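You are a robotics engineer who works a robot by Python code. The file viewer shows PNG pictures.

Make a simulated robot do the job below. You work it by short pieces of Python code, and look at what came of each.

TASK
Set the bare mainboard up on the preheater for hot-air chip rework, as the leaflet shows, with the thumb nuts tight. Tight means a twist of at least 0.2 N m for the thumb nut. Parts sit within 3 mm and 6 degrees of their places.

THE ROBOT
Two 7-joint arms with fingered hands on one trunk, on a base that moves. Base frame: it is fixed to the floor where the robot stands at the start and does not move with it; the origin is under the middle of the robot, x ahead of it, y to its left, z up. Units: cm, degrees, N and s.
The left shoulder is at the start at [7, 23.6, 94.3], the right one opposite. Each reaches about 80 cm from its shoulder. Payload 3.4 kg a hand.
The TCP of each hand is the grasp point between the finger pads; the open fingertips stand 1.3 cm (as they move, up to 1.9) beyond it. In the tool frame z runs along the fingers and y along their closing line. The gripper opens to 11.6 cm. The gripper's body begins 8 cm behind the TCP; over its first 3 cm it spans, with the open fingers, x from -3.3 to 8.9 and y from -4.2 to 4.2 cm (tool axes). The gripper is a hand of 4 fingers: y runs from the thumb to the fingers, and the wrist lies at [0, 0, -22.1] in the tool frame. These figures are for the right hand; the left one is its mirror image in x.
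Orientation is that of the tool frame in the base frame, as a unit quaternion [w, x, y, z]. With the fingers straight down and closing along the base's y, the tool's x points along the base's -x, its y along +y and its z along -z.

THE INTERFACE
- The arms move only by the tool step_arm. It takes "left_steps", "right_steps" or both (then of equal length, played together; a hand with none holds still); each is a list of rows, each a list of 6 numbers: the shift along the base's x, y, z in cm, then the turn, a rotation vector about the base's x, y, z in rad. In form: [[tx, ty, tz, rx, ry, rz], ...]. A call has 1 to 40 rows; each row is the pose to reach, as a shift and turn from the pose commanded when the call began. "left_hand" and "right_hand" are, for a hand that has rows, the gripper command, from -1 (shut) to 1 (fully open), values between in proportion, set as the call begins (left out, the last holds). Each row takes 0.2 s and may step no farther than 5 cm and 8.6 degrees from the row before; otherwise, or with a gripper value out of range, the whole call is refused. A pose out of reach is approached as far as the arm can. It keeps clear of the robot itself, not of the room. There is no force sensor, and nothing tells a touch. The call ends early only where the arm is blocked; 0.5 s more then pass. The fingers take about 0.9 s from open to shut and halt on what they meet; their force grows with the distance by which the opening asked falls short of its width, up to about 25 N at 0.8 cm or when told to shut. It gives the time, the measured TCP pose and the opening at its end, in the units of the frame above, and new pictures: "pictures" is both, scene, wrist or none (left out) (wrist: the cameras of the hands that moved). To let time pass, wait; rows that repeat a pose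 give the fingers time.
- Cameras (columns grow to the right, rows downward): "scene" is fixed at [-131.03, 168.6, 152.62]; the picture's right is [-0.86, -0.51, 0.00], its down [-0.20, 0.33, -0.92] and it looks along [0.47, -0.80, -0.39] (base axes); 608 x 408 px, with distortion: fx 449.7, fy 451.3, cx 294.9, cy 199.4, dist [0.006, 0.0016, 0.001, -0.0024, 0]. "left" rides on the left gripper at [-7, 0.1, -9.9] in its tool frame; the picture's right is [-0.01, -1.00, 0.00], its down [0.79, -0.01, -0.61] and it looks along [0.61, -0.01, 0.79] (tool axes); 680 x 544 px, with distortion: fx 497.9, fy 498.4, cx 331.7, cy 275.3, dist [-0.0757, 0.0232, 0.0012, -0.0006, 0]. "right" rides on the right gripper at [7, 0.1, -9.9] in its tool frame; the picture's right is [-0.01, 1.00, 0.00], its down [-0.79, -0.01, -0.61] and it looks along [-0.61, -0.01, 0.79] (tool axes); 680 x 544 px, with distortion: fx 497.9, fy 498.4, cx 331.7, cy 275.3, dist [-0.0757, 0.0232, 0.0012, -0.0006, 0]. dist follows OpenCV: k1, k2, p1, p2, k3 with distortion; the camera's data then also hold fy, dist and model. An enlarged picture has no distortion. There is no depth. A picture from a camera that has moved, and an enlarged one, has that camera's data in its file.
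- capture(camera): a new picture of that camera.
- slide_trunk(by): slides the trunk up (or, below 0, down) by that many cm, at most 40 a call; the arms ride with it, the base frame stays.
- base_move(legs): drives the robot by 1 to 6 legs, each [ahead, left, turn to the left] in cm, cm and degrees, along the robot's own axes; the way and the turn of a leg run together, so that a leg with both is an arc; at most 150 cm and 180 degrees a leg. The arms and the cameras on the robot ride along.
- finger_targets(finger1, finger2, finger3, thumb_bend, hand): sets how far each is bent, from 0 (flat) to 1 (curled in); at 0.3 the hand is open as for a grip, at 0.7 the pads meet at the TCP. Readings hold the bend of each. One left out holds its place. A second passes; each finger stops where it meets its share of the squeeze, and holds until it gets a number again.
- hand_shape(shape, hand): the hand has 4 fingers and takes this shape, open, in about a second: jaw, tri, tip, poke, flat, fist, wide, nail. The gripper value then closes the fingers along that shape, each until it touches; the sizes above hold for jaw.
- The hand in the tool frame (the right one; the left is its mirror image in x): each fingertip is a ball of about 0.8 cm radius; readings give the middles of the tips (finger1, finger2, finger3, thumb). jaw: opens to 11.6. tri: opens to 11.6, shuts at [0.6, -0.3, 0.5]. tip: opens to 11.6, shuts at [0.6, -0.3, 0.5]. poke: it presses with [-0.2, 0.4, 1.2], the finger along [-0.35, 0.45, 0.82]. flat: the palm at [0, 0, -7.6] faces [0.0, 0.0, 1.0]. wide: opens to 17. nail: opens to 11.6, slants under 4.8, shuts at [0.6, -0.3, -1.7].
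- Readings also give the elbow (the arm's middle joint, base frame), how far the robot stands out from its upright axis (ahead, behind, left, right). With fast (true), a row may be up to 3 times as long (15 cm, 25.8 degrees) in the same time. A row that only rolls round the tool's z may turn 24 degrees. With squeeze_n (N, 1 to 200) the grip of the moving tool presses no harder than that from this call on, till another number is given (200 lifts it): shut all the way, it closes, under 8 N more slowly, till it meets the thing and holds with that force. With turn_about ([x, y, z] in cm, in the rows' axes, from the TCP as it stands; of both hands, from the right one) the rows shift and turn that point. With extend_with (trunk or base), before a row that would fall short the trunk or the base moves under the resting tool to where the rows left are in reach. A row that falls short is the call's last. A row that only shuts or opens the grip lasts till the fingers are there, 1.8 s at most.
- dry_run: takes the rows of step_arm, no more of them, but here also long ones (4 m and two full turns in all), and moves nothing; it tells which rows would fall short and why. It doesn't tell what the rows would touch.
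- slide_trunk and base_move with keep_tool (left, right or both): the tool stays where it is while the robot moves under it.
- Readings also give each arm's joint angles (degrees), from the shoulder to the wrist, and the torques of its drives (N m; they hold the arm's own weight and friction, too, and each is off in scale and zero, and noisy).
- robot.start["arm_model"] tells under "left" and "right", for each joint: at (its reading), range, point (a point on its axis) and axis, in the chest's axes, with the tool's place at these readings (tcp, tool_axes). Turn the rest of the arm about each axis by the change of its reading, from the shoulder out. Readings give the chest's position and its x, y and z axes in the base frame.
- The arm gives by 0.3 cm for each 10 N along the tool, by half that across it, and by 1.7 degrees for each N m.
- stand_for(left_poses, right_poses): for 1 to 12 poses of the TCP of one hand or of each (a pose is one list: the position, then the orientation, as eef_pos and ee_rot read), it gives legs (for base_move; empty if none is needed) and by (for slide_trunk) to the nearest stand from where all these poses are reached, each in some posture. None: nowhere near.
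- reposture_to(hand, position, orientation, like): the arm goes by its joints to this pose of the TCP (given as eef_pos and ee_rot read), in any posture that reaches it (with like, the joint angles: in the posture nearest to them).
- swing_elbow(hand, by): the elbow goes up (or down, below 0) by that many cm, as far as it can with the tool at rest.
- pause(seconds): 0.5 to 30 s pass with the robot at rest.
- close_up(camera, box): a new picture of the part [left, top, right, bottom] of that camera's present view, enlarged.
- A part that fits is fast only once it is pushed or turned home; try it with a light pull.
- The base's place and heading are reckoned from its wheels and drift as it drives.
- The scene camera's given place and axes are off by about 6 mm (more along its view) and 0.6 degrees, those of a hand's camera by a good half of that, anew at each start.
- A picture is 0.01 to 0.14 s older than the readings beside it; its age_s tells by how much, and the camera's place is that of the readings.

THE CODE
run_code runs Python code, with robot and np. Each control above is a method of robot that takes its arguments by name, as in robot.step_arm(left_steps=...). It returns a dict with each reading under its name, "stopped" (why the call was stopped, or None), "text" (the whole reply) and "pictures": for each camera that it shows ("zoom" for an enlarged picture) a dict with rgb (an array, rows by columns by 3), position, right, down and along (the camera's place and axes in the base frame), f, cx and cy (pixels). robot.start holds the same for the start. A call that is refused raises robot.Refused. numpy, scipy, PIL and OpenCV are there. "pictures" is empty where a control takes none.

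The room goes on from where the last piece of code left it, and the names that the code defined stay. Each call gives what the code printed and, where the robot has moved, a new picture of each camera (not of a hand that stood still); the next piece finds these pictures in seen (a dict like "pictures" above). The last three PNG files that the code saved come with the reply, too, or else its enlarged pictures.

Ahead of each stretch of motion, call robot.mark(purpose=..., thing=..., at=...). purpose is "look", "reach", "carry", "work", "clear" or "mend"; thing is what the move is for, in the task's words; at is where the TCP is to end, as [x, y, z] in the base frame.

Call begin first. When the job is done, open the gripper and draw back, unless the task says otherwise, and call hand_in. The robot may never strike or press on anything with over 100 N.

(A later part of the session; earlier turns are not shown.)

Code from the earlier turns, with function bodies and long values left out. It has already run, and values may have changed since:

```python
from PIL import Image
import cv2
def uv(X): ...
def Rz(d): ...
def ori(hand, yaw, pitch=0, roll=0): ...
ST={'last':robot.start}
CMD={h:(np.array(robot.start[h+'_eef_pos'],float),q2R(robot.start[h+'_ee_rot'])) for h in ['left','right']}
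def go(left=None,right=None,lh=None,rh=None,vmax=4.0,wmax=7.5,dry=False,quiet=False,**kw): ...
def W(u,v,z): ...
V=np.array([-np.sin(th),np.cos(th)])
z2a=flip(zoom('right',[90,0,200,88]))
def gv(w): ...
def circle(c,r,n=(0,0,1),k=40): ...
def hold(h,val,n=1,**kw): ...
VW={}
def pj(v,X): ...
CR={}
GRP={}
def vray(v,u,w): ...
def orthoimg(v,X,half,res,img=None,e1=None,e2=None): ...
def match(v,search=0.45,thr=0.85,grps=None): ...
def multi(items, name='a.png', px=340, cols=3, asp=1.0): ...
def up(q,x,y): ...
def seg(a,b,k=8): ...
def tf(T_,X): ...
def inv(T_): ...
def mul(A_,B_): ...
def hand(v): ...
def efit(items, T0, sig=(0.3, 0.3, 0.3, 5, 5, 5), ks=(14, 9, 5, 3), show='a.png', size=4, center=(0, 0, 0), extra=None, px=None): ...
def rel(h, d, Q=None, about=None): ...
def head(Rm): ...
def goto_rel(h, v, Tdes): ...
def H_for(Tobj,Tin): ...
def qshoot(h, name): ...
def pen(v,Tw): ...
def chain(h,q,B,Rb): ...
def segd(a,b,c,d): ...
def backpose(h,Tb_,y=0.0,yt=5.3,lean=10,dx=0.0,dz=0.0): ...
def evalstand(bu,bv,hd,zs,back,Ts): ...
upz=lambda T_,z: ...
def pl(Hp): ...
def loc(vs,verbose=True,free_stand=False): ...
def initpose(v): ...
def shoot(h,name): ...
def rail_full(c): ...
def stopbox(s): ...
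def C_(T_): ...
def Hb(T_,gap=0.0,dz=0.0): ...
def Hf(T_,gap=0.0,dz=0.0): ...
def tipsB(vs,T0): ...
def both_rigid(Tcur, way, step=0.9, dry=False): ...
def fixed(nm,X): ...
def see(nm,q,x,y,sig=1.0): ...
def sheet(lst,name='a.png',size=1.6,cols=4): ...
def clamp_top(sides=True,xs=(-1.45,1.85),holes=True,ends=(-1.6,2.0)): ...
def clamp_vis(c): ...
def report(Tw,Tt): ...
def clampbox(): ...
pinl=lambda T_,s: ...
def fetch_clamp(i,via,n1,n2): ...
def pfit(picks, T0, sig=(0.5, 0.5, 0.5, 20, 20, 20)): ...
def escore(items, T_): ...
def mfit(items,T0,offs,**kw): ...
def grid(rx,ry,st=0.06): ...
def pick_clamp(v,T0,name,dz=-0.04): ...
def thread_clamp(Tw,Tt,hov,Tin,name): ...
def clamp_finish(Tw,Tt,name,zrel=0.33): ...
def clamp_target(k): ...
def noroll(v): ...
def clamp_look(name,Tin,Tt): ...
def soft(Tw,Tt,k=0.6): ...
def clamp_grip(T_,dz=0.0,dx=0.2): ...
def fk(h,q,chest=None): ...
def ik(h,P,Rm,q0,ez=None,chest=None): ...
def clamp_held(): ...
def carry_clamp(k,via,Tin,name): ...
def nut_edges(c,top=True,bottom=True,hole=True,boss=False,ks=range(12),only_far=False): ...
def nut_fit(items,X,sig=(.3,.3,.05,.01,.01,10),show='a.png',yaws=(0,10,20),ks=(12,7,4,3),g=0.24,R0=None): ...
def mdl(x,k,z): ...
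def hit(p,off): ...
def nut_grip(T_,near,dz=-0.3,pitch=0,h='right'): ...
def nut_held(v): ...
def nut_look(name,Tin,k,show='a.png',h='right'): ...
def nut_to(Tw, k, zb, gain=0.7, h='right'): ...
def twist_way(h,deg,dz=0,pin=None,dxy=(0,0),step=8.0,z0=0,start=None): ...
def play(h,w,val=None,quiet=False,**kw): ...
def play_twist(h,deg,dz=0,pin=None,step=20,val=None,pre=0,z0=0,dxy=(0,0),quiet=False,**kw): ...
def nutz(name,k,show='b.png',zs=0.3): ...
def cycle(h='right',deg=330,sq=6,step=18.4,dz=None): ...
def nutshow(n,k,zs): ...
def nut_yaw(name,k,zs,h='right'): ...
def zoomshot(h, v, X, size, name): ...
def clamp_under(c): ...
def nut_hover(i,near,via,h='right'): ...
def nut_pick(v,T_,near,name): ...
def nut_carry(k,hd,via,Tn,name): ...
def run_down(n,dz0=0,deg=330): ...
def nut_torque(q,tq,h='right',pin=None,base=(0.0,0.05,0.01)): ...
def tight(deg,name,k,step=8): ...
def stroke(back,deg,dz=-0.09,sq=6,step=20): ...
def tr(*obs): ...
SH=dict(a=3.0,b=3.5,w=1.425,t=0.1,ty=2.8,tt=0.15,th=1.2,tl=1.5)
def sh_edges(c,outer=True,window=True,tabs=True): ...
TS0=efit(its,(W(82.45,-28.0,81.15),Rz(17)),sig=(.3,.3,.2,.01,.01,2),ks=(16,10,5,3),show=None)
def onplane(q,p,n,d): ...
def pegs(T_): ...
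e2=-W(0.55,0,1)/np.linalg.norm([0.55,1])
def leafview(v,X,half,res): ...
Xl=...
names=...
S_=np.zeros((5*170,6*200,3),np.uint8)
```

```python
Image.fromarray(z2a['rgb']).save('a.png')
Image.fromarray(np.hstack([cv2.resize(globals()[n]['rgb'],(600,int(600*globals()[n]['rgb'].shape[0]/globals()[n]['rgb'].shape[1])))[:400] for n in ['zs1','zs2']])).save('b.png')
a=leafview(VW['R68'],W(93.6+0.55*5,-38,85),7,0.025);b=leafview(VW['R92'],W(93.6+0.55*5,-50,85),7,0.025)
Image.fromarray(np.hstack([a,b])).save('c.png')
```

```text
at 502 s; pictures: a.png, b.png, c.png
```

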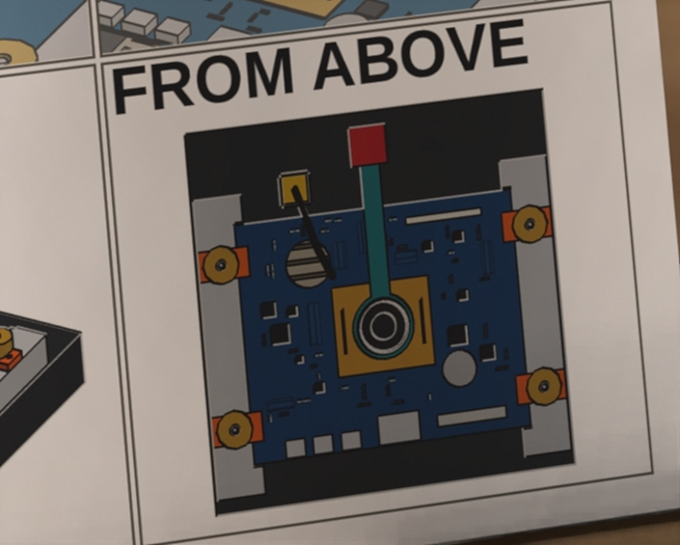

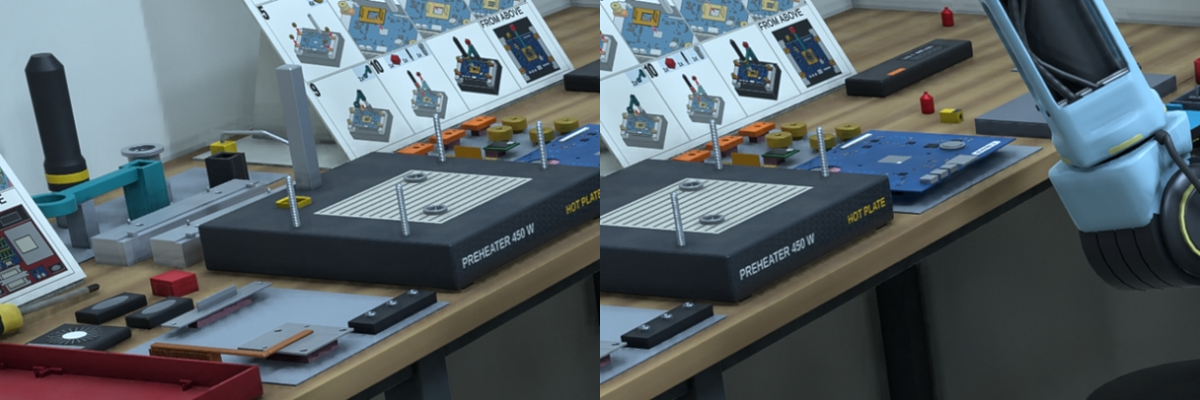

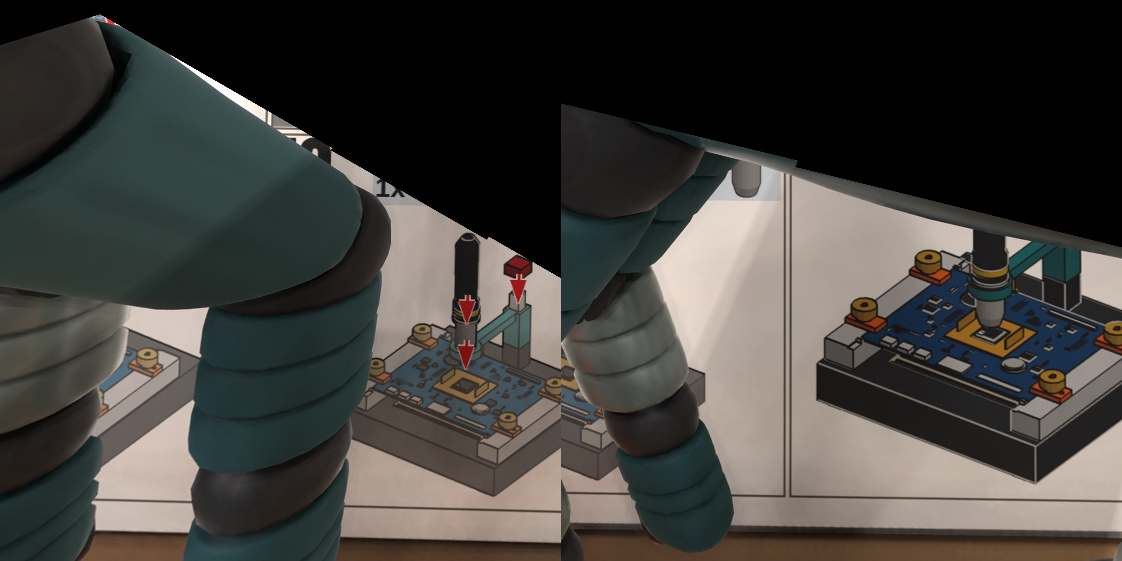

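```python
SH.update(ty=2.85,tt=0.1,th=1.2)
padc=lambda c:[seg([-1.1,s*1.25,0],[1.1,s*1.25,0],8) for s in (1,-1)]+[seg([s*1.25,-1.1,0],[s*1.25,1.1,0],8) for s in (1,-1)]
TP=efit([(VW[n],padc) for n in ['R120','R85']],(W(71.72,-7.28,GRP['board1']),Rz(17)),sig=(.2,.2,.01,.01,.01,2),ks=(8,5,3),show=None);print(uv(TP[0]),head(TP[1]))
for s in (1,-1):
    T_=efit([(VW[n],[circle([0,0,0],0.225,k=14)]) for n in ['R120','R85']],(tf(TP,[s*2.2,s*2.7,0])[0],Rz(17)),sig=(.2,.2,.01,.01,.01,.01),ks=(8,5,3),show='b.png',size=1.2);print(tf(inv(TP),T_[0]))
def sh_grip(T_,dz=0):
    Rg=ori('right',head(T_[1]),0);return (tf(T_,[0,0,SH['th']-0.15+dz])[0]-Rg@np.array([1.9,0.05,0.5]),Rg)
Hg=C_(sh_grip(TS0,3.5))
robot.mark(purpose='clear',thing='thumb nut',at=(CMD['right'][0]+[0,0,3.5]).round(1).tolist())
r=go(right=[CMD['right']],rh=gv(3.6),quiet=True)
robot.mark(purpose='reach',thing='heat shield',at=(Hg[0]-[0,0,3.5]).round(1).tolist())
r=go(right=[rel('right',[0,0,3.2]),(W(72,-12,93.2),ori('right',-15,0)),(W(79,-26,93),ori('right',12,0)),(Hg[0]+W(-0.5,0,3.5),Hg[1]),Hg],rh=gv(6.8),vmax=3.5,wmax=8.2)
print(r['right_fingertips'])
vR=shoot('right','R121');match(vR,0.45,0.85);loc([vR])
TS1=mfit([(vR,lambda c:sh_edges(c,tabs=False))],TS0,grid(.3,.3,.1),sig=(.3,.3,.1,.01,.01,2),ks=(10,5,3),size=10);print(uv(TS1[0]),head(TS1[1]))
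```

```text
efit n 64 med 0.25 in2px 1.00 dx [-0.    0.02 -0.01] deg [ 0.    0.   -0.12]
[71.72 -7.26 86.94] 16.88463534643504
efit n 30 med 1.12 in2px 0.90 dx [-0.02 -0.   -0.01] deg [-0.  0. -0.]
[[ 2.18  2.7  -0.01]]
efit n 30 med 0.73 in2px 0.87 dx [ 0.01 -0.01 -0.01] deg [-0.  0. -0.]
[[-2.2  -2.71 -0.01]]
t 506.8 stopped None
right [88.82 -0.85 86.45] err [-0.09 -0.22  0.21] rot err [-0.06 -0.19 -0.24] w 6.71 q [73.4, 49.4, -88.4, 105.4, 76.4, -82.2, -28.2]
[[1.93, 4.23, 0.5], [-1.95, 4.18, 0.54], [-2.0, -4.16, 0.47], [1.89, -4.21, 0.49]]
R121 n 0 med 0.00 out 0 d_est [ 0. -0.  0.] [-0.  0. -0.] d_cmd [-0.08 -0.19  0.22] [-0.02 -0.12 -0.13]
score 12.0 efit n 47 med 0.40 in2px 0.81 dx [ 0. -0. -0.] deg [ 0.   -0.    0.01]
[ 82.44 -27.95  81.11] 17.089517282017486
at 507 s; pictures: scene, right, b.png, a.png
```

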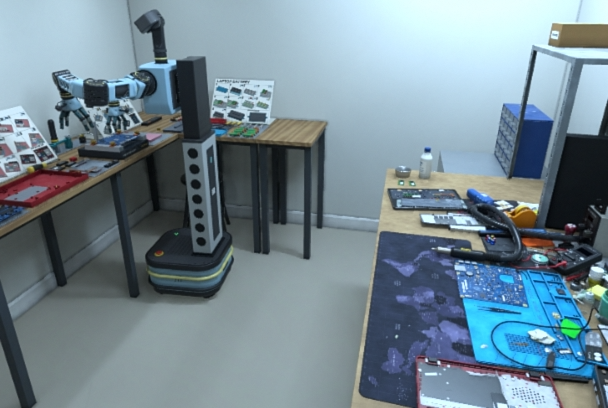

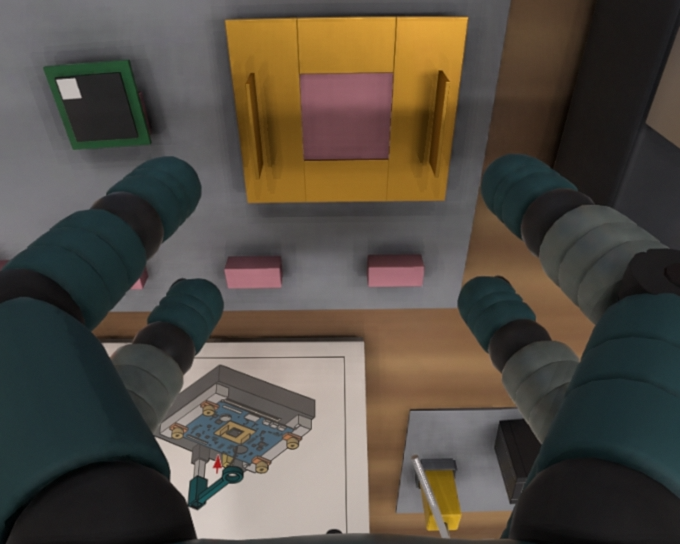

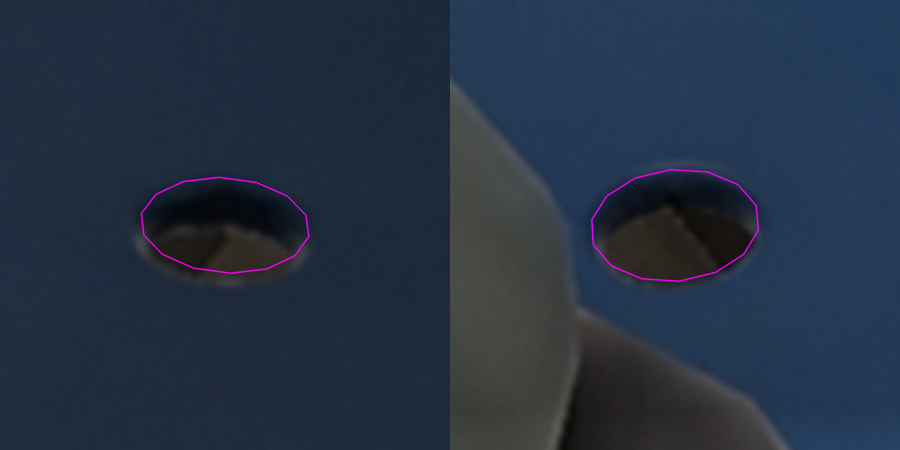

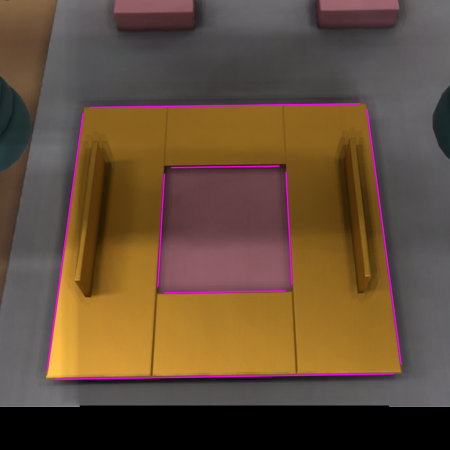

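```python
Hg=sh_grip(TS1,0.0)
r=go(right=[goto_rel('right',vR,(Hg[0]+[0,0,1.5],Hg[1])),goto_rel('right',vR,Hg)],vmax=1.3)
r=hold('right',-1,n=4,squeeze_n=6)
v2=shoot('right','R122');loc([v2],verbose=0)
def sh_held(c):
    p=SH;w=p['w'];cs=[seg([-p['a'],-3.2,-p['t']],[-p['a'],3.2,-p['t']],12),seg([p['a'],-2.6,0],[p['a'],2.6,0],10)]
    cs+=[seg([-w,-w+.15,0],[-w,w-.15,0],7),seg([w,-w+.15,-p['t']],[w,w-.15,-p['t']],7)]
    for s in (1,-1): cs+=[seg([-w+.15,s*w,-p['t']],[w-.15,s*w,-p['t']],7),seg([-2.85,s*p['b'],0],[-1.3,s*p['b'],0],6)]
    return cs
Tw=mfit([(v2,sh_held)],TS1,grid(.3,.3,.1),sig=(.2,.2,.12,2,2,2),ks=(10,5,3),size=9);print(uv(Tw[0]),head(Tw[1]),Rz(-18)@Tw[1][:,2])
Tsh=mul(inv(hand(v2)),Tw);print('tips',tf(inv(Tsh),v2['tips'][[0,3]]).round(2).tolist())
```

```text
t 508.1 stopped None
right [88.85 -0.57 82.49] err [-0.09 -0.16  0.03] rot err [ 0.02 -0.18 -0.07] w 6.71 q [69.5, 47.1, -90.2, 101.7, 72.8, -78.1, -29.1]
t 509.9 None w 4.32 [[1.96, 3.71, 0.56], [-1.86, 1.74, 0.49], [-1.92, -1.75, 0.49], [1.93, -3.63, 0.55]] [0.5, 0.64, 0.64, 0.51]
score 11.7 efit n 58 med 0.34 in2px 0.97 dx [ 0. -0.  0.] deg [0.03 0.02 0.01]
[ 82.55 -27.84  81.14] 17.022829009271813 [-0.01 -0.    1.  ]
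tips [[-0.13, 3.66, 0.78], [-0.07, -3.68, 0.82]]
at 510 s; pictures: scene, right, a.png
```

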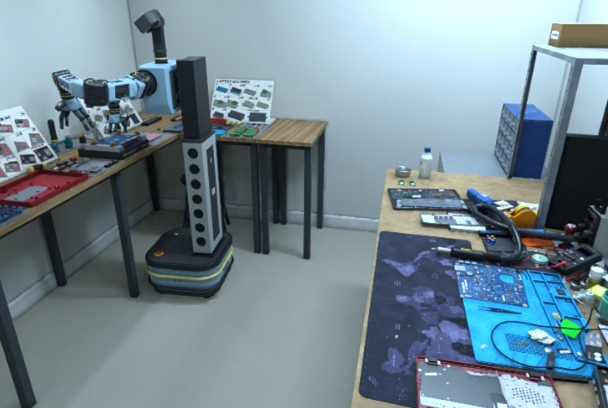

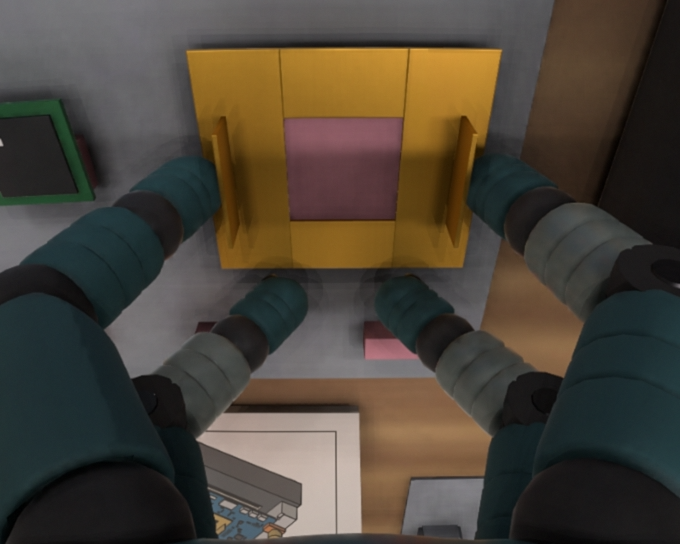

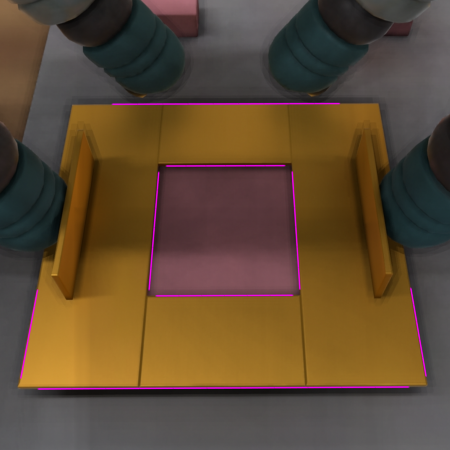

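```python
TSt=(np.r_[TP[0][:2],GRP['board1']+SH['t']],TP[1])
def Hs(X,Rm=None): return C_(H_for((X,TSt[1] if Rm is None else Rm),Tsh))
Hh=Hs(TSt[0]+[0,0,1.0])
robot.mark(purpose='carry',thing='heat shield onto the board',at=(Hh[0]-[0,0,1.0]).round(1).tolist())
P0,R0_=CMD['right']
w=[(P0+[0,0,z],R0_) for z in (0.0,0.4,1.2,3,5.5)]
rest=[Hs(W(81.5,-27,89.5)),Hs(W(79.5,-24,91.2)),Hs(W(77.3,-20.5,91.6)),Hs(W(75.2,-17,91.6)),Hs(W(73.5,-13.5,91.5)),Hs(W(72.3,-10,91)),Hs(W(71.8,-7.8,90)),Hs(TSt[0]+[0,0,1.9]),Hs(TSt[0]+[0,0,1.3]),Hh]
r=play('right',w+rest)
def sh_look(name,Tin,show='a.png'):
    v=shoot('right',name);n=match(v,0.45,0.85);loc([v])
    Tw=mfit([(v,sh_held)],mul(hand(v),Tin),grid(.2,.2,.1),sig=(.15,.15,.1,4,4,2),ks=(14,8,5,3),size=9,show=show);report(Tw,TSt)
    return v,Tw,mul(inv(hand(v)),Tw)
vR,Tw,Tsh=sh_look('R123',Tsh);print(r['right_fingertips'])
vL=shoot('left','L123');match(vL,0.45,0.85);loc([vL])
multi([(vL,TSt[0]+[0,0,.6],9,[tf(Tw,circle([s*2.2,s*2.7,z],0.15,k=10)) for s in (1,-1) for z in (-0.1,-0.5)]),(vL,TSt[0]+[0,0,.6],9)],'b.png',px=560)
```

```text
t 513.4 stopped None
right [72.11 15.58 89.56] err [-0.16 -0.22  0.16] rot err [ 0.08 -0.11  0.25] w 3.52 q [75.5, 14.9, -89.7, 105.7, 75.6, -90.6, 5.3]
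R123 n 9 med 0.40 out 1 d_est [0.12 0.01 0.01] [ 0.09 -0.08 -0.21] d_cmd [ 0.02 -0.1   0.11] [ 0.16 -0.15 -0.01]
score 12.0 efit n 61 med 0.36 in2px 0.98 dx [-0.  0.  0.] deg [0.01 0.   0.01]
off [ 0.   -0.07  1.1 ] yaw -0.02 up [0. 0. 1.]
[[1.93, 3.56, 0.44], [-1.92, 0.58, 0.38], [-1.95, -0.65, 0.39], [1.84, -3.43, 0.39]]
L123 n 21 med 0.29 out 0 d_est [0.08 0.02 0.  ] [ 0.02 -0.04 -0.19] d_cmd [ 0.04 -0.06 -0.05] [-0.01 -0.26 -0.31]
at 513 s; pictures: scene, right, a.png, b.png
```

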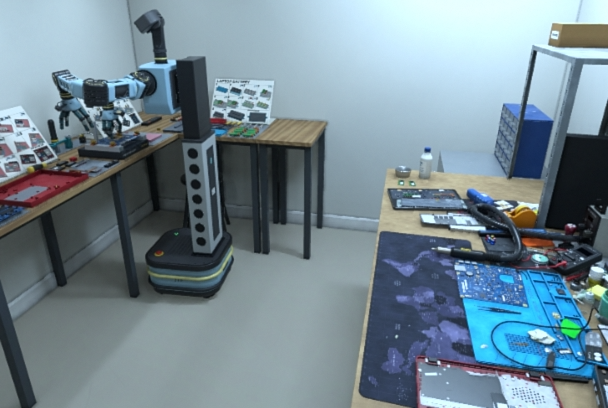

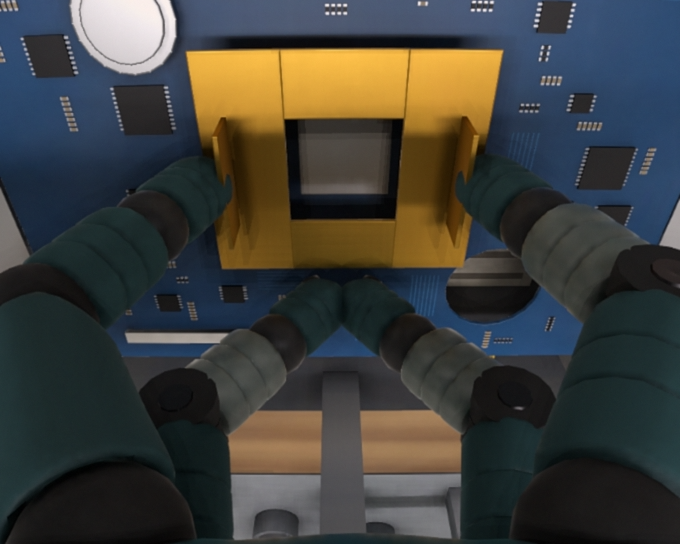

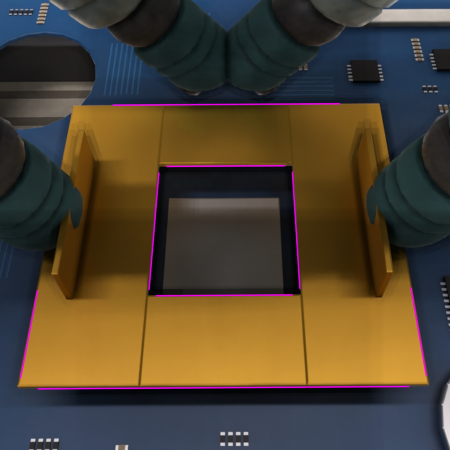

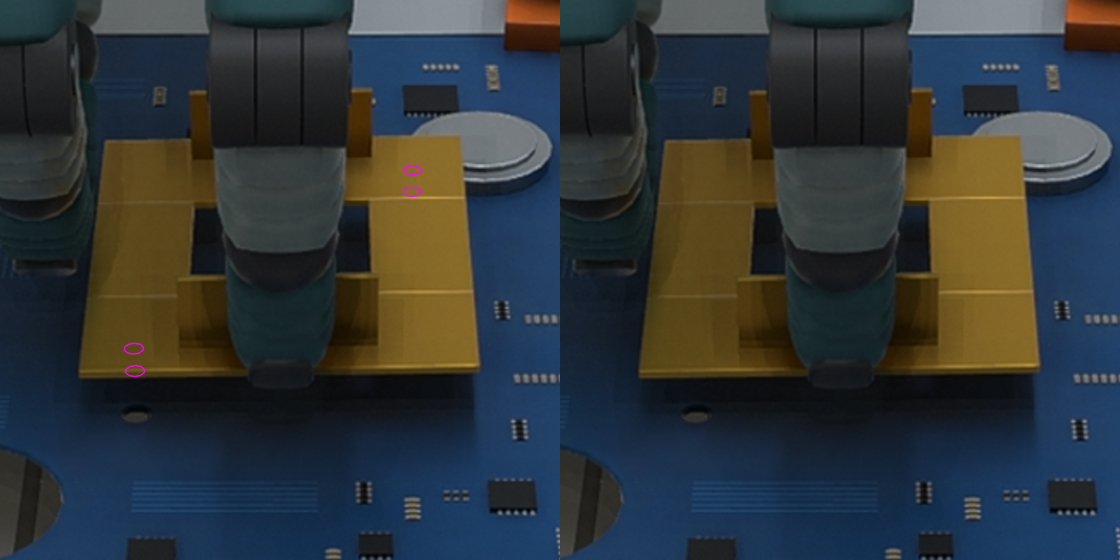

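```python
dz=TSt[0][2]-Tw[0][2]
r=go(right=[rel('right',W(0,0.06,dz+0.55)),rel('right',W(0,0.06,dz+0.2))],vmax=0.28)
vR,Tw,Tsh=sh_look('R124',Tsh);print(Tsh[0])
```

```text
t 514.6 stopped None
right [72.21 15.81 88.57] err [-0.04 -0.04  0.07] rot err [ 0.08 -0.11  0.25] w 3.52 q [74.6, 14.8, -90.6, 105.1, 74.5, -89.7, 5.0]
R124 n 6 med 0.46 out 0 d_est [ 0.07 -0.03 -0.07] [ 0.09 -0.07 -0.23] d_cmd [ 0.03 -0.1   0.01] [ 0.17 -0.15 -0.04]
score 12.0 efit n 61 med 0.38 in2px 0.90 dx [ 0.  0. -0.] deg [-0.02 -0.   -0.01]
off [ 0.04 -0.01  0.09] yaw -0.04 up [0.01 0.   1.  ]
[1.8  0.08 1.37]
at 515 s; pictures: scene, right, a.png
```

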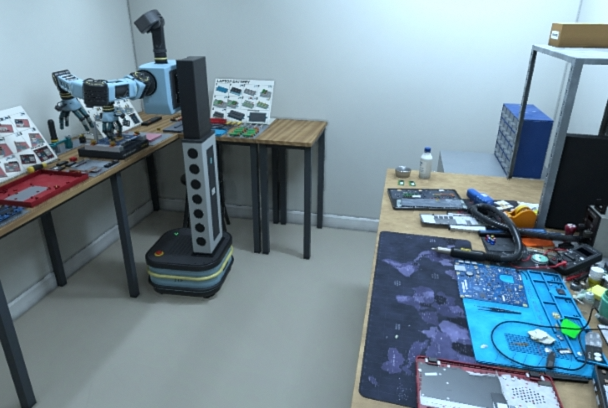

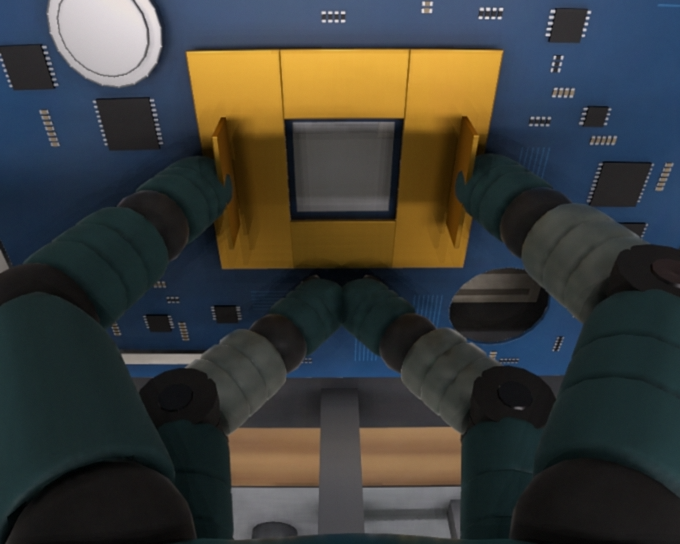

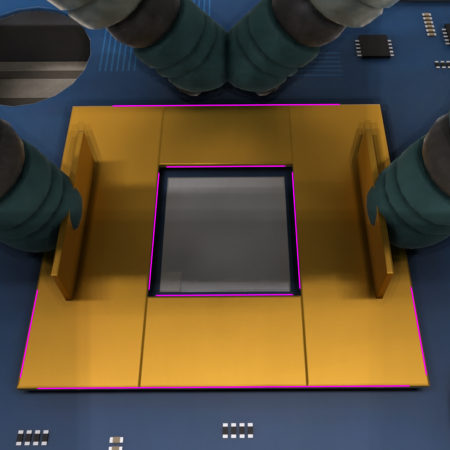

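```python
r=go(right=[rel('right',W(-0.02,0,-0.17))],vmax=0.2)
robot.mark(purpose='clear',thing='heat shield',at=(CMD['right'][0]+[0,0,4]).round(1).tolist())
r=go(right=[CMD['right']],rh=gv(7.0),quiet=True)
r=go(right=[rel('right',[0,0,1]),rel('right',[0,0,4])],vmax=2)
vR=shoot('right','R125');match(vR,0.45,0.85);loc([vR])
vL=shoot('left','L125');match(vL,0.45,0.85);loc([vL])
TS2=efit([(vR,sh_edges),(vL,lambda c:sh_edges(c,window=False,tabs=False))],TSt,sig=(.2,.2,.2,2,2,2),ks=(10,5,3),size=9,px=540);report(TS2,TSt)
```

```text
t 515.2 stopped None
right [72.16 15.74 88.32] err [-0.07 -0.11 -0.01] rot err [ 0.08 -0.11  0.25] w 3.49 q [74.4, 14.8, -90.7, 105.0, 74.3, -89.5, 5.0]
t 517.6 stopped None
right [72.29 15.72 92.23] err [ 0.06 -0.13 -0.1 ] rot err [ 0.08 -0.11  0.13] w 6.99 q [77.3, 14.8, -86.8, 106.7, 78.3, -93.5, 5.8]
R125 n 16 med 0.20 out 1 d_est [ 0.07  0.01 -0.05] [ 0.08 -0.09 -0.25] d_cmd [ 0.05 -0.08 -0.14] [ 0.2  -0.19 -0.08]
L125 n 26 med 0.28 out 0 d_est [0.08 0.01 0.01] [ 0.02 -0.04 -0.19] d_cmd [ 0.03 -0.07 -0.05] [-0.01 -0.26 -0.31]
efit n 107 med 0.85 in2px 0.74 dx [ 0.03 -0.02 -0.03] deg [-0.01 -0.23 -0.19]
off [ 0.03 -0.03 -0.03] yaw -0.19 up [-0.  0.  1.]
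at 518 s; pictures: scene, right, a.png
```

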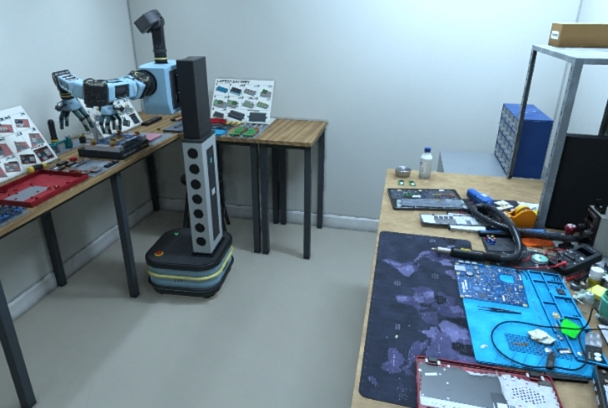

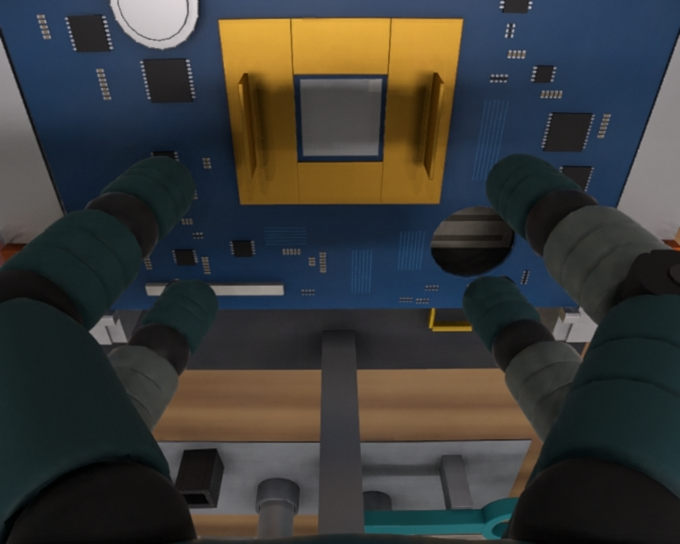

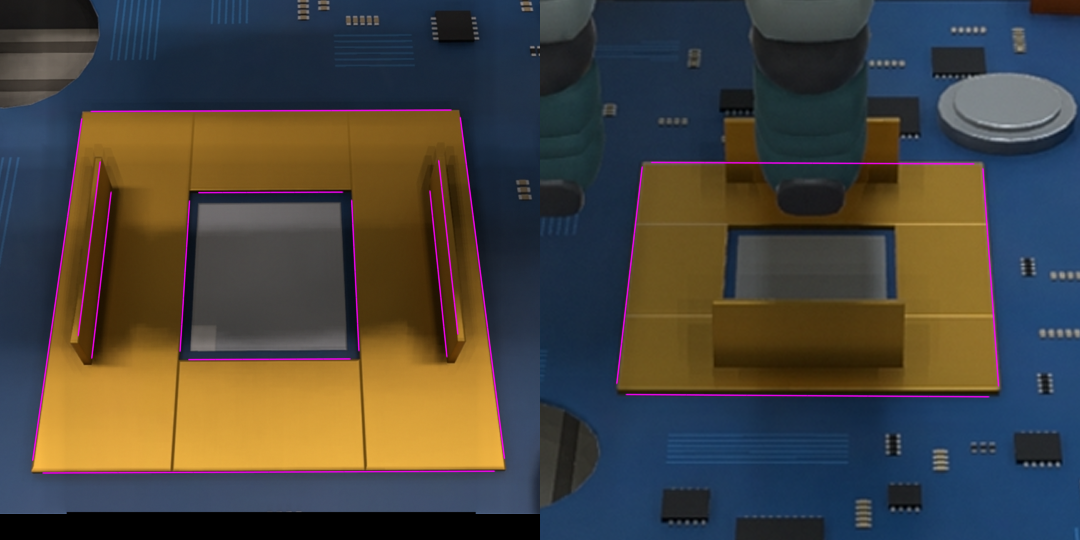

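```python
CH=dict(a=1.35,t=0.12,d=1.05,dt=0.1)
def chip_edges(c,sides=(0,1,2,3),die=True):
    p=CH;cs=[]
    def rect(a,z,m=0.12,k=7): return [seg([-a+m,a,z],[a-m,a,z],k),seg([-a+m,-a,z],[a-m,-a,z],k),seg([a,-a+m,z],[a,a-m,z],k),seg([-a,-a+m,z],[-a,a-m,z],k)]
    a=p['a'];vis=[c[1]>a,c[1]<-a,c[0]>a,c[0]<-a];top=rect(a,0);bot=rect(a,-p['t']);cs+=[bot[i] if vis[i] else top[i] for i in sides]
    if die:
        a=p['d'];vis=[c[1]>a,c[1]<-a,c[0]>a,c[0]<-a];top=rect(a,p['dt']);bot=rect(a,0);cs+=[bot[i] if vis[i] else top[i] for i in range(4)]
    return cs
for n in ['R121','R62','R122']:
    T_=mfit([(VW[n],chip_edges)],(W(81.8,-35.78,81.22),Rz(19)),grid(.2,.2,.1),sig=(.3,.3,.1,.01,.01,2),ks=(8,5,3),size=4,show=None);print(n,uv(T_[0]),head(T_[1]))
    if n=='R121': TC0=T_
    if n=='R62': T62=T_
multi([(VW['R121'],TC0[0],4,[tf(TC0,c) for c in chip_edges(tf(inv(TC0),VW['R121']['position'])[0])]),(VW['R62'],T62[0],4,[tf(T62,c) for c in chip_edges(tf(inv(T62),VW['R62']['position'])[0])]),(VW['R121'],TC0[0],4),(VW['R86'],TC0[0],5)],'a.png',px=520,cols=2)
```

```text
score 11.9 efit n 54 med 0.65 in2px 0.98 dx [ 0.01 -0.01 -0.02] deg [-0.    0.    0.03]
R121 [ 81.73 -35.8   81.14] 19.151632864893614
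score 11.9 efit n 54 med 0.42 in2px 0.74 dx [-0.  0. -0.] deg [ 0. -0. -0.]
R62 [ 81.75 -35.75  81.18] 19.371806321435333
score 8.2 efit n 39 med 0.39 in2px 0.97 dx [-0.  0.  0.] deg [-0.   -0.    0.02]
R122 [ 81.81 -35.78  81.22] 19.137133582793012
at 518 s; pictures: a.png
```

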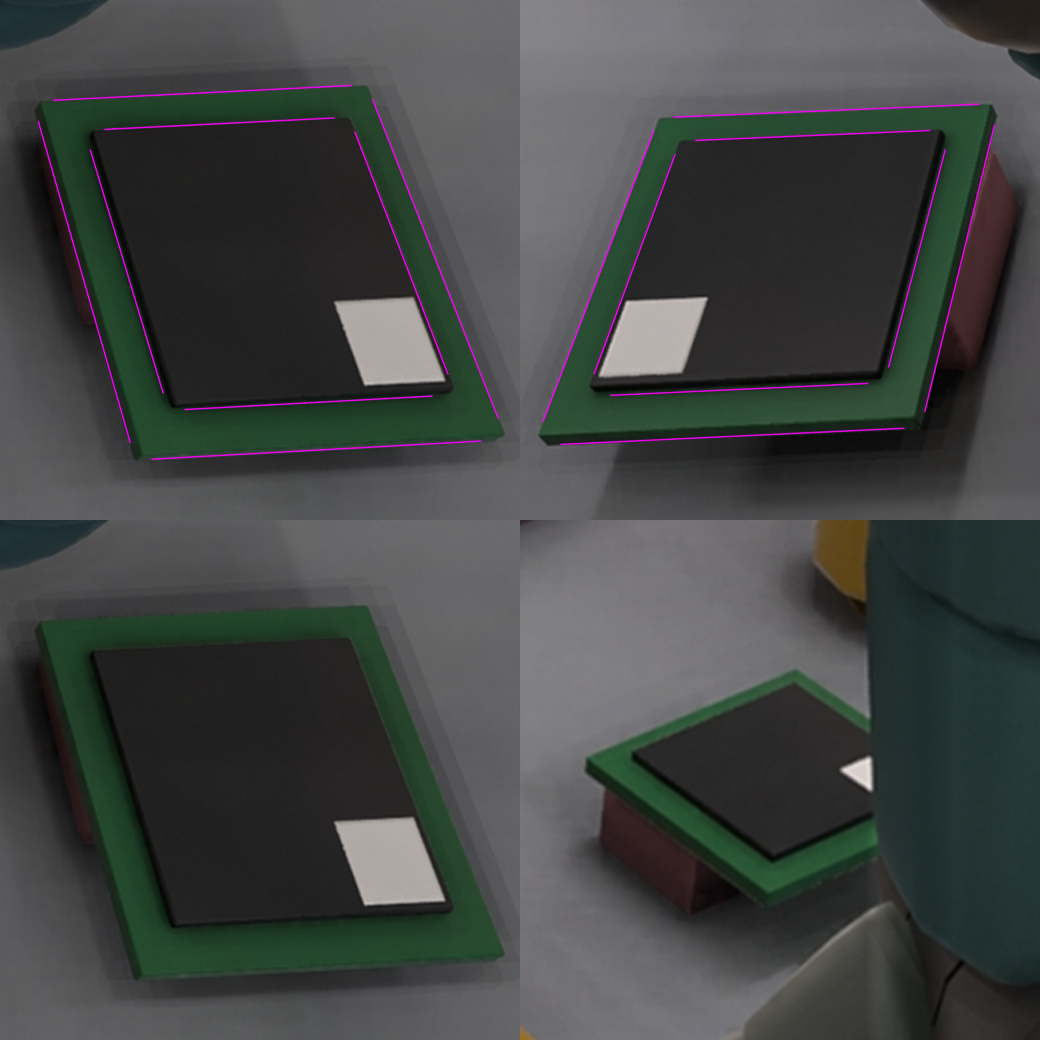

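```python
CH.update(t=0.15,d=1.025,dt=0.08)
Rg=ori('right',19.2,0);Hg=C_((TC0[0]+[0,0,4.0]-Rg@np.array([1.9,0.05,0.5]),Rg))
robot.mark(purpose='reach',thing='chip',at=(Hg[0]-[0,0,4.5]).round(1).tolist())
r=robot.hand_shape(shape='nail',hand='right');ST['last']=r;print(r['right_fingertips'],r['right_bend'],r['right_gripper_width'])
r=go(right=[(W(74,-14,93),ori('right',18,0)),(W(79,-27,92.5),Hg[1]),(Hg[0]+W(-0.5,1,2.5),Hg[1]),Hg],rh=gv(3.7),vmax=3.5)
print(r['right_fingertips'],r['right_bend'],r['right_gripper_width'])
vR=shoot('right','R126');loc([vR])
Image.fromarray(vR['rgb']).resize((1080,860)).save('b.png')
T_=mfit([(vR,chip_edges)],TC0,grid(.3,.3,.1),sig=(.3,.3,.1,.01,.01,2),ks=(8,5,3),size=4);print(uv(T_[0]),head(T_[1]))
```

```text
[[1.87, 6.51, 0.51], [-1.9, 6.54, 0.46], [-1.88, -6.67, 0.57], [1.96, -6.59, 0.51]] [0.3, 0.31, 0.3, 0.3] 11.47
t 521.8 stopped None
right [90.19 -8.35 85.86] err [-0.39 -0.12  0.19] rot err [ 0.06 -0.18 -0.18] w 3.72 q [71.6, 62.5, -87.9, 109.1, 76.9, -79.3, -39.4]
[[1.85, 2.52, -1.71], [-1.82, 2.45, -1.61], [-1.88, -2.55, -1.74], [1.81, -2.58, -1.62]] [0.61, 0.61, 0.61, 0.48] 3.72
R126 n 0 med 0.00 out 0 d_est [0. 0. 0.] [ 0. -0. -0.] d_cmd [-0.35 -0.11  0.17] [ 0.02 -0.16 -0.13]
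score 10.6 efit n 55 med 1.25 in2px 0.85 dx [-0.01 -0.    0.01] deg [-0.    0.    0.03]
[ 81.71 -35.74  81.17] 18.858522506644867
at 522 s; pictures: scene, right, b.png, a.png
```

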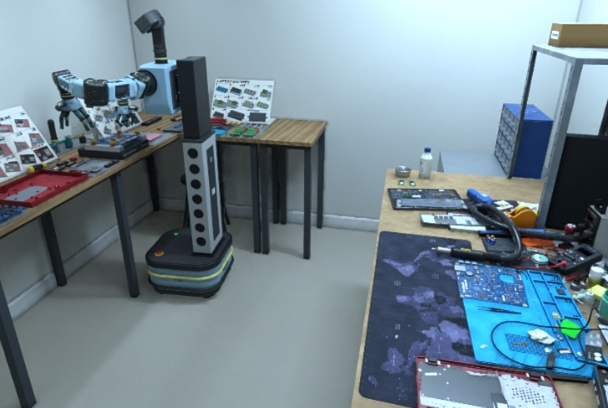

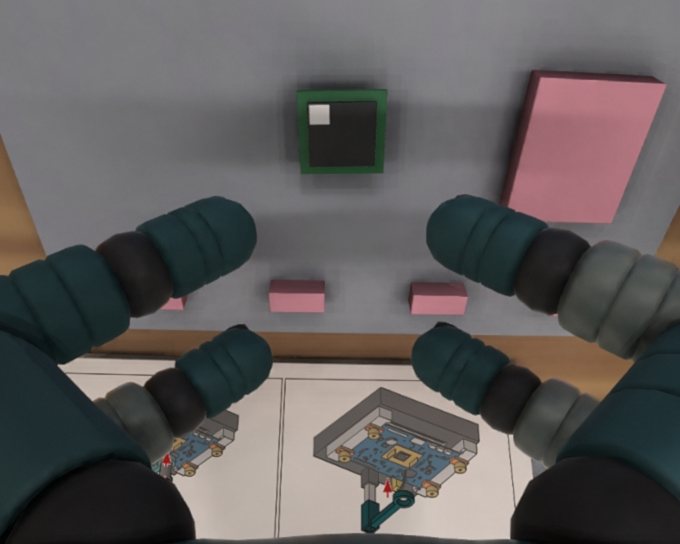

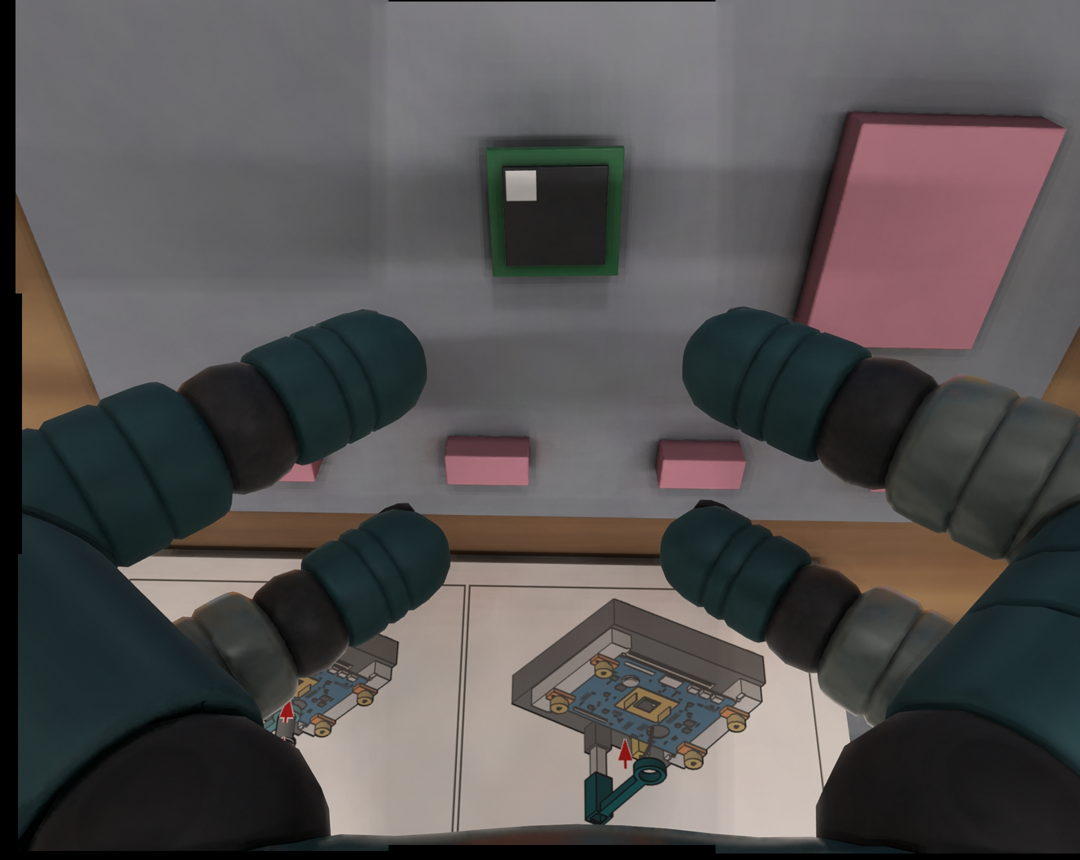

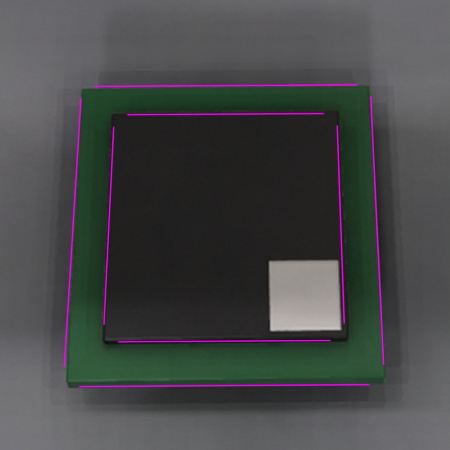

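```python
TC1=T_
H_=hand(vR);tips=vR['tips'];print(tips)
multi([(vR,tf(H_,tips[1]+[0,0,0.4])[0],3),(vR,tf(H_,tips[2]+[0,0,0.4])[0],3),(VW['L79'],tf(hand(VW['R79']),VW['R79']['tips'][1]+[0,0,0.3])[0],3.5,[tf(hand(VW['R79']),circle(VW['R79']['tips'][1],0.8,n=(1,0,0)))]),(VW['L80'],tf(hand(VW['R80']),VW['R80']['tips'][0]+[0,0,0.3])[0],3.5,[tf(hand(VW['R80']),circle(VW['R80']['tips'][0],0.8,n=(1,0,0)))])],'a.png',px=500,cols=2)
```

```text
[[ 1.85  2.52 -1.71]
 [-1.82  2.45 -1.61]
 [-1.88 -2.55 -1.74]
 [ 1.81 -2.58 -1.62]]
at 522 s; pictures: a.png
```

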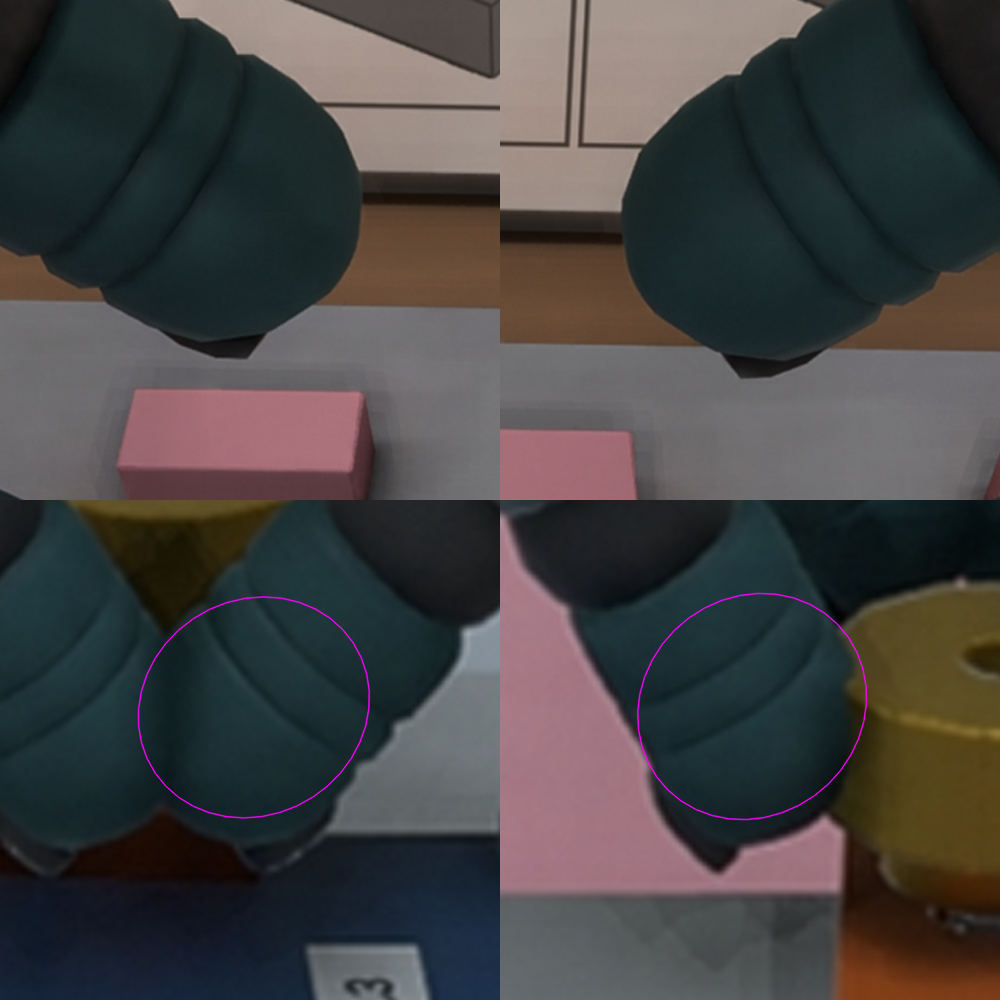

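```python
def intool(v,q,p,x):
    Hi=inv(hand(v));o,d=vray(*up(q,*p));o=tf(Hi,o)[0];d=Hi[1]@d;return (o+d*(x-o[0])/d[0]).round(2)
q=CR['a']
for hw in (0.3,0.45):
    print(hw,'nail shape',intool(vR,q,(245,358),-1.87+hw),intool(vR,q,(742,377),-1.87+hw),'notch',intool(vR,q,(266,333),-1.87+hw),'jaw',intool(VW['R80'],q,(718,872),1.87+hw),VW['R80']['tips'][0], intool(VW['R79'],q,(262,877),-1.92-hw),VW['R79']['tips'][1])
print('ball inner',intool(vR,q,(361,200),-1.87),intool(vR,q,(622,220),-1.87))
multi([(VW['L123'],tf(hand(VW['R123']),VW['R123']['tips'][0]+[0,0,0.4])[0],3),(VW['L113'],tf(hand(VW['R113']),VW['R113']['tips'][0]+[0,0,0.4])[0],3)],'b.png',px=450)
```

```text
0.3 nail shape [-1.57  2.56 -0.53] [-1.57 -2.58 -0.55] notch [-1.57  2.4  -0.75] jaw [2.17 2.15 1.43] [1.83 1.92 0.41] [-2.22  0.67  1.43] [-1.98  0.53  0.3 ]
0.45 nail shape [-1.42  2.52 -0.69] [-1.42 -2.54 -0.72] notch [-1.42  2.36 -0.91] jaw [2.32 2.17 1.36] [1.83 1.92 0.41] [-2.37  0.65  1.35] [-1.98  0.53  0.3 ]
ball inner [-1.87  1.74 -1.56] [-1.87 -1.76 -1.6 ]
at 522 s; pictures: b.png
```

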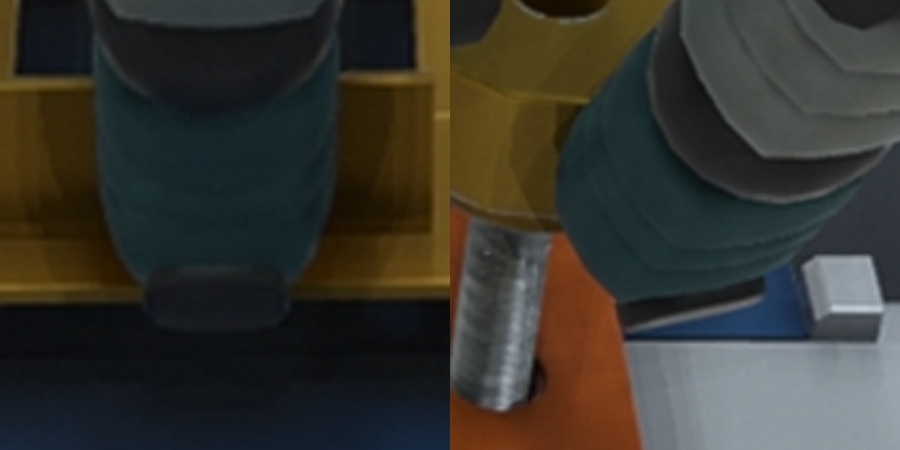

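```python
CH.update(d=1.04)
Tchip_in=(np.array([2.12,0.0,-0.88]),ori('right',0,0).T)
Hg=H_for(TC1,Tchip_in)
r=go(right=[goto_rel('right',vR,(Hg[0]+[0,0,1.5],Hg[1])),goto_rel('right',vR,(Hg[0]+[0,0,0.2],Hg[1]))],vmax=1.4)
def chip_look(name,Tin,sides=(0,1,2,3),sig=(.2,.2,.15,.5,.5,2),lm=False):
    v=shoot('right',name)
    if lm: match(v,0.45,0.85)
    loc([v],verbose=lm)
    Tw=mfit([(v,lambda c:chip_edges(c,sides))],mul(hand(v),Tin),grid(.24,.24,.08),sig=sig,ks=(12,7,4,3),size=4.5)
    Ti_=mul(inv(hand(v)),Tw);print('chip in hand',Ti_[0],'tilt',Ti_[1][:,2],'yaw',(head(Tw[1])-head(v['R'])+270)%180-90,'tips',v['tips'][[0,3]].tolist());return v,Tw,Ti_
vR,Tw,Ti_=chip_look('R127',(Tchip_in[0]+[0,0,0.1],Tchip_in[1]));print(uv(Tw[0]))
```

```text
t 523.1 stopped None
right [91.05 -7.97 80.56] err [-0.04 -0.01  0.2 ] rot err [ 0.08 -0.34  0.03] w 3.72 q [66.4, 58.2, -89.9, 102.1, 72.9, -73.2, -40.7]
score 11.3 efit n 56 med 0.66 in2px 0.98 dx [ 0.  0. -0.] deg [-0.08  0.08 -0.01]
chip in hand [ 2.35 -0.03 -0.71] tilt [-0.  0. -1.] yaw 0.08340907734191205 tips [[1.85, 2.52, -1.71], [1.81, -2.58, -1.62]]
[ 81.81 -35.74  81.15]
at 523 s; pictures: scene, right, a.png
```

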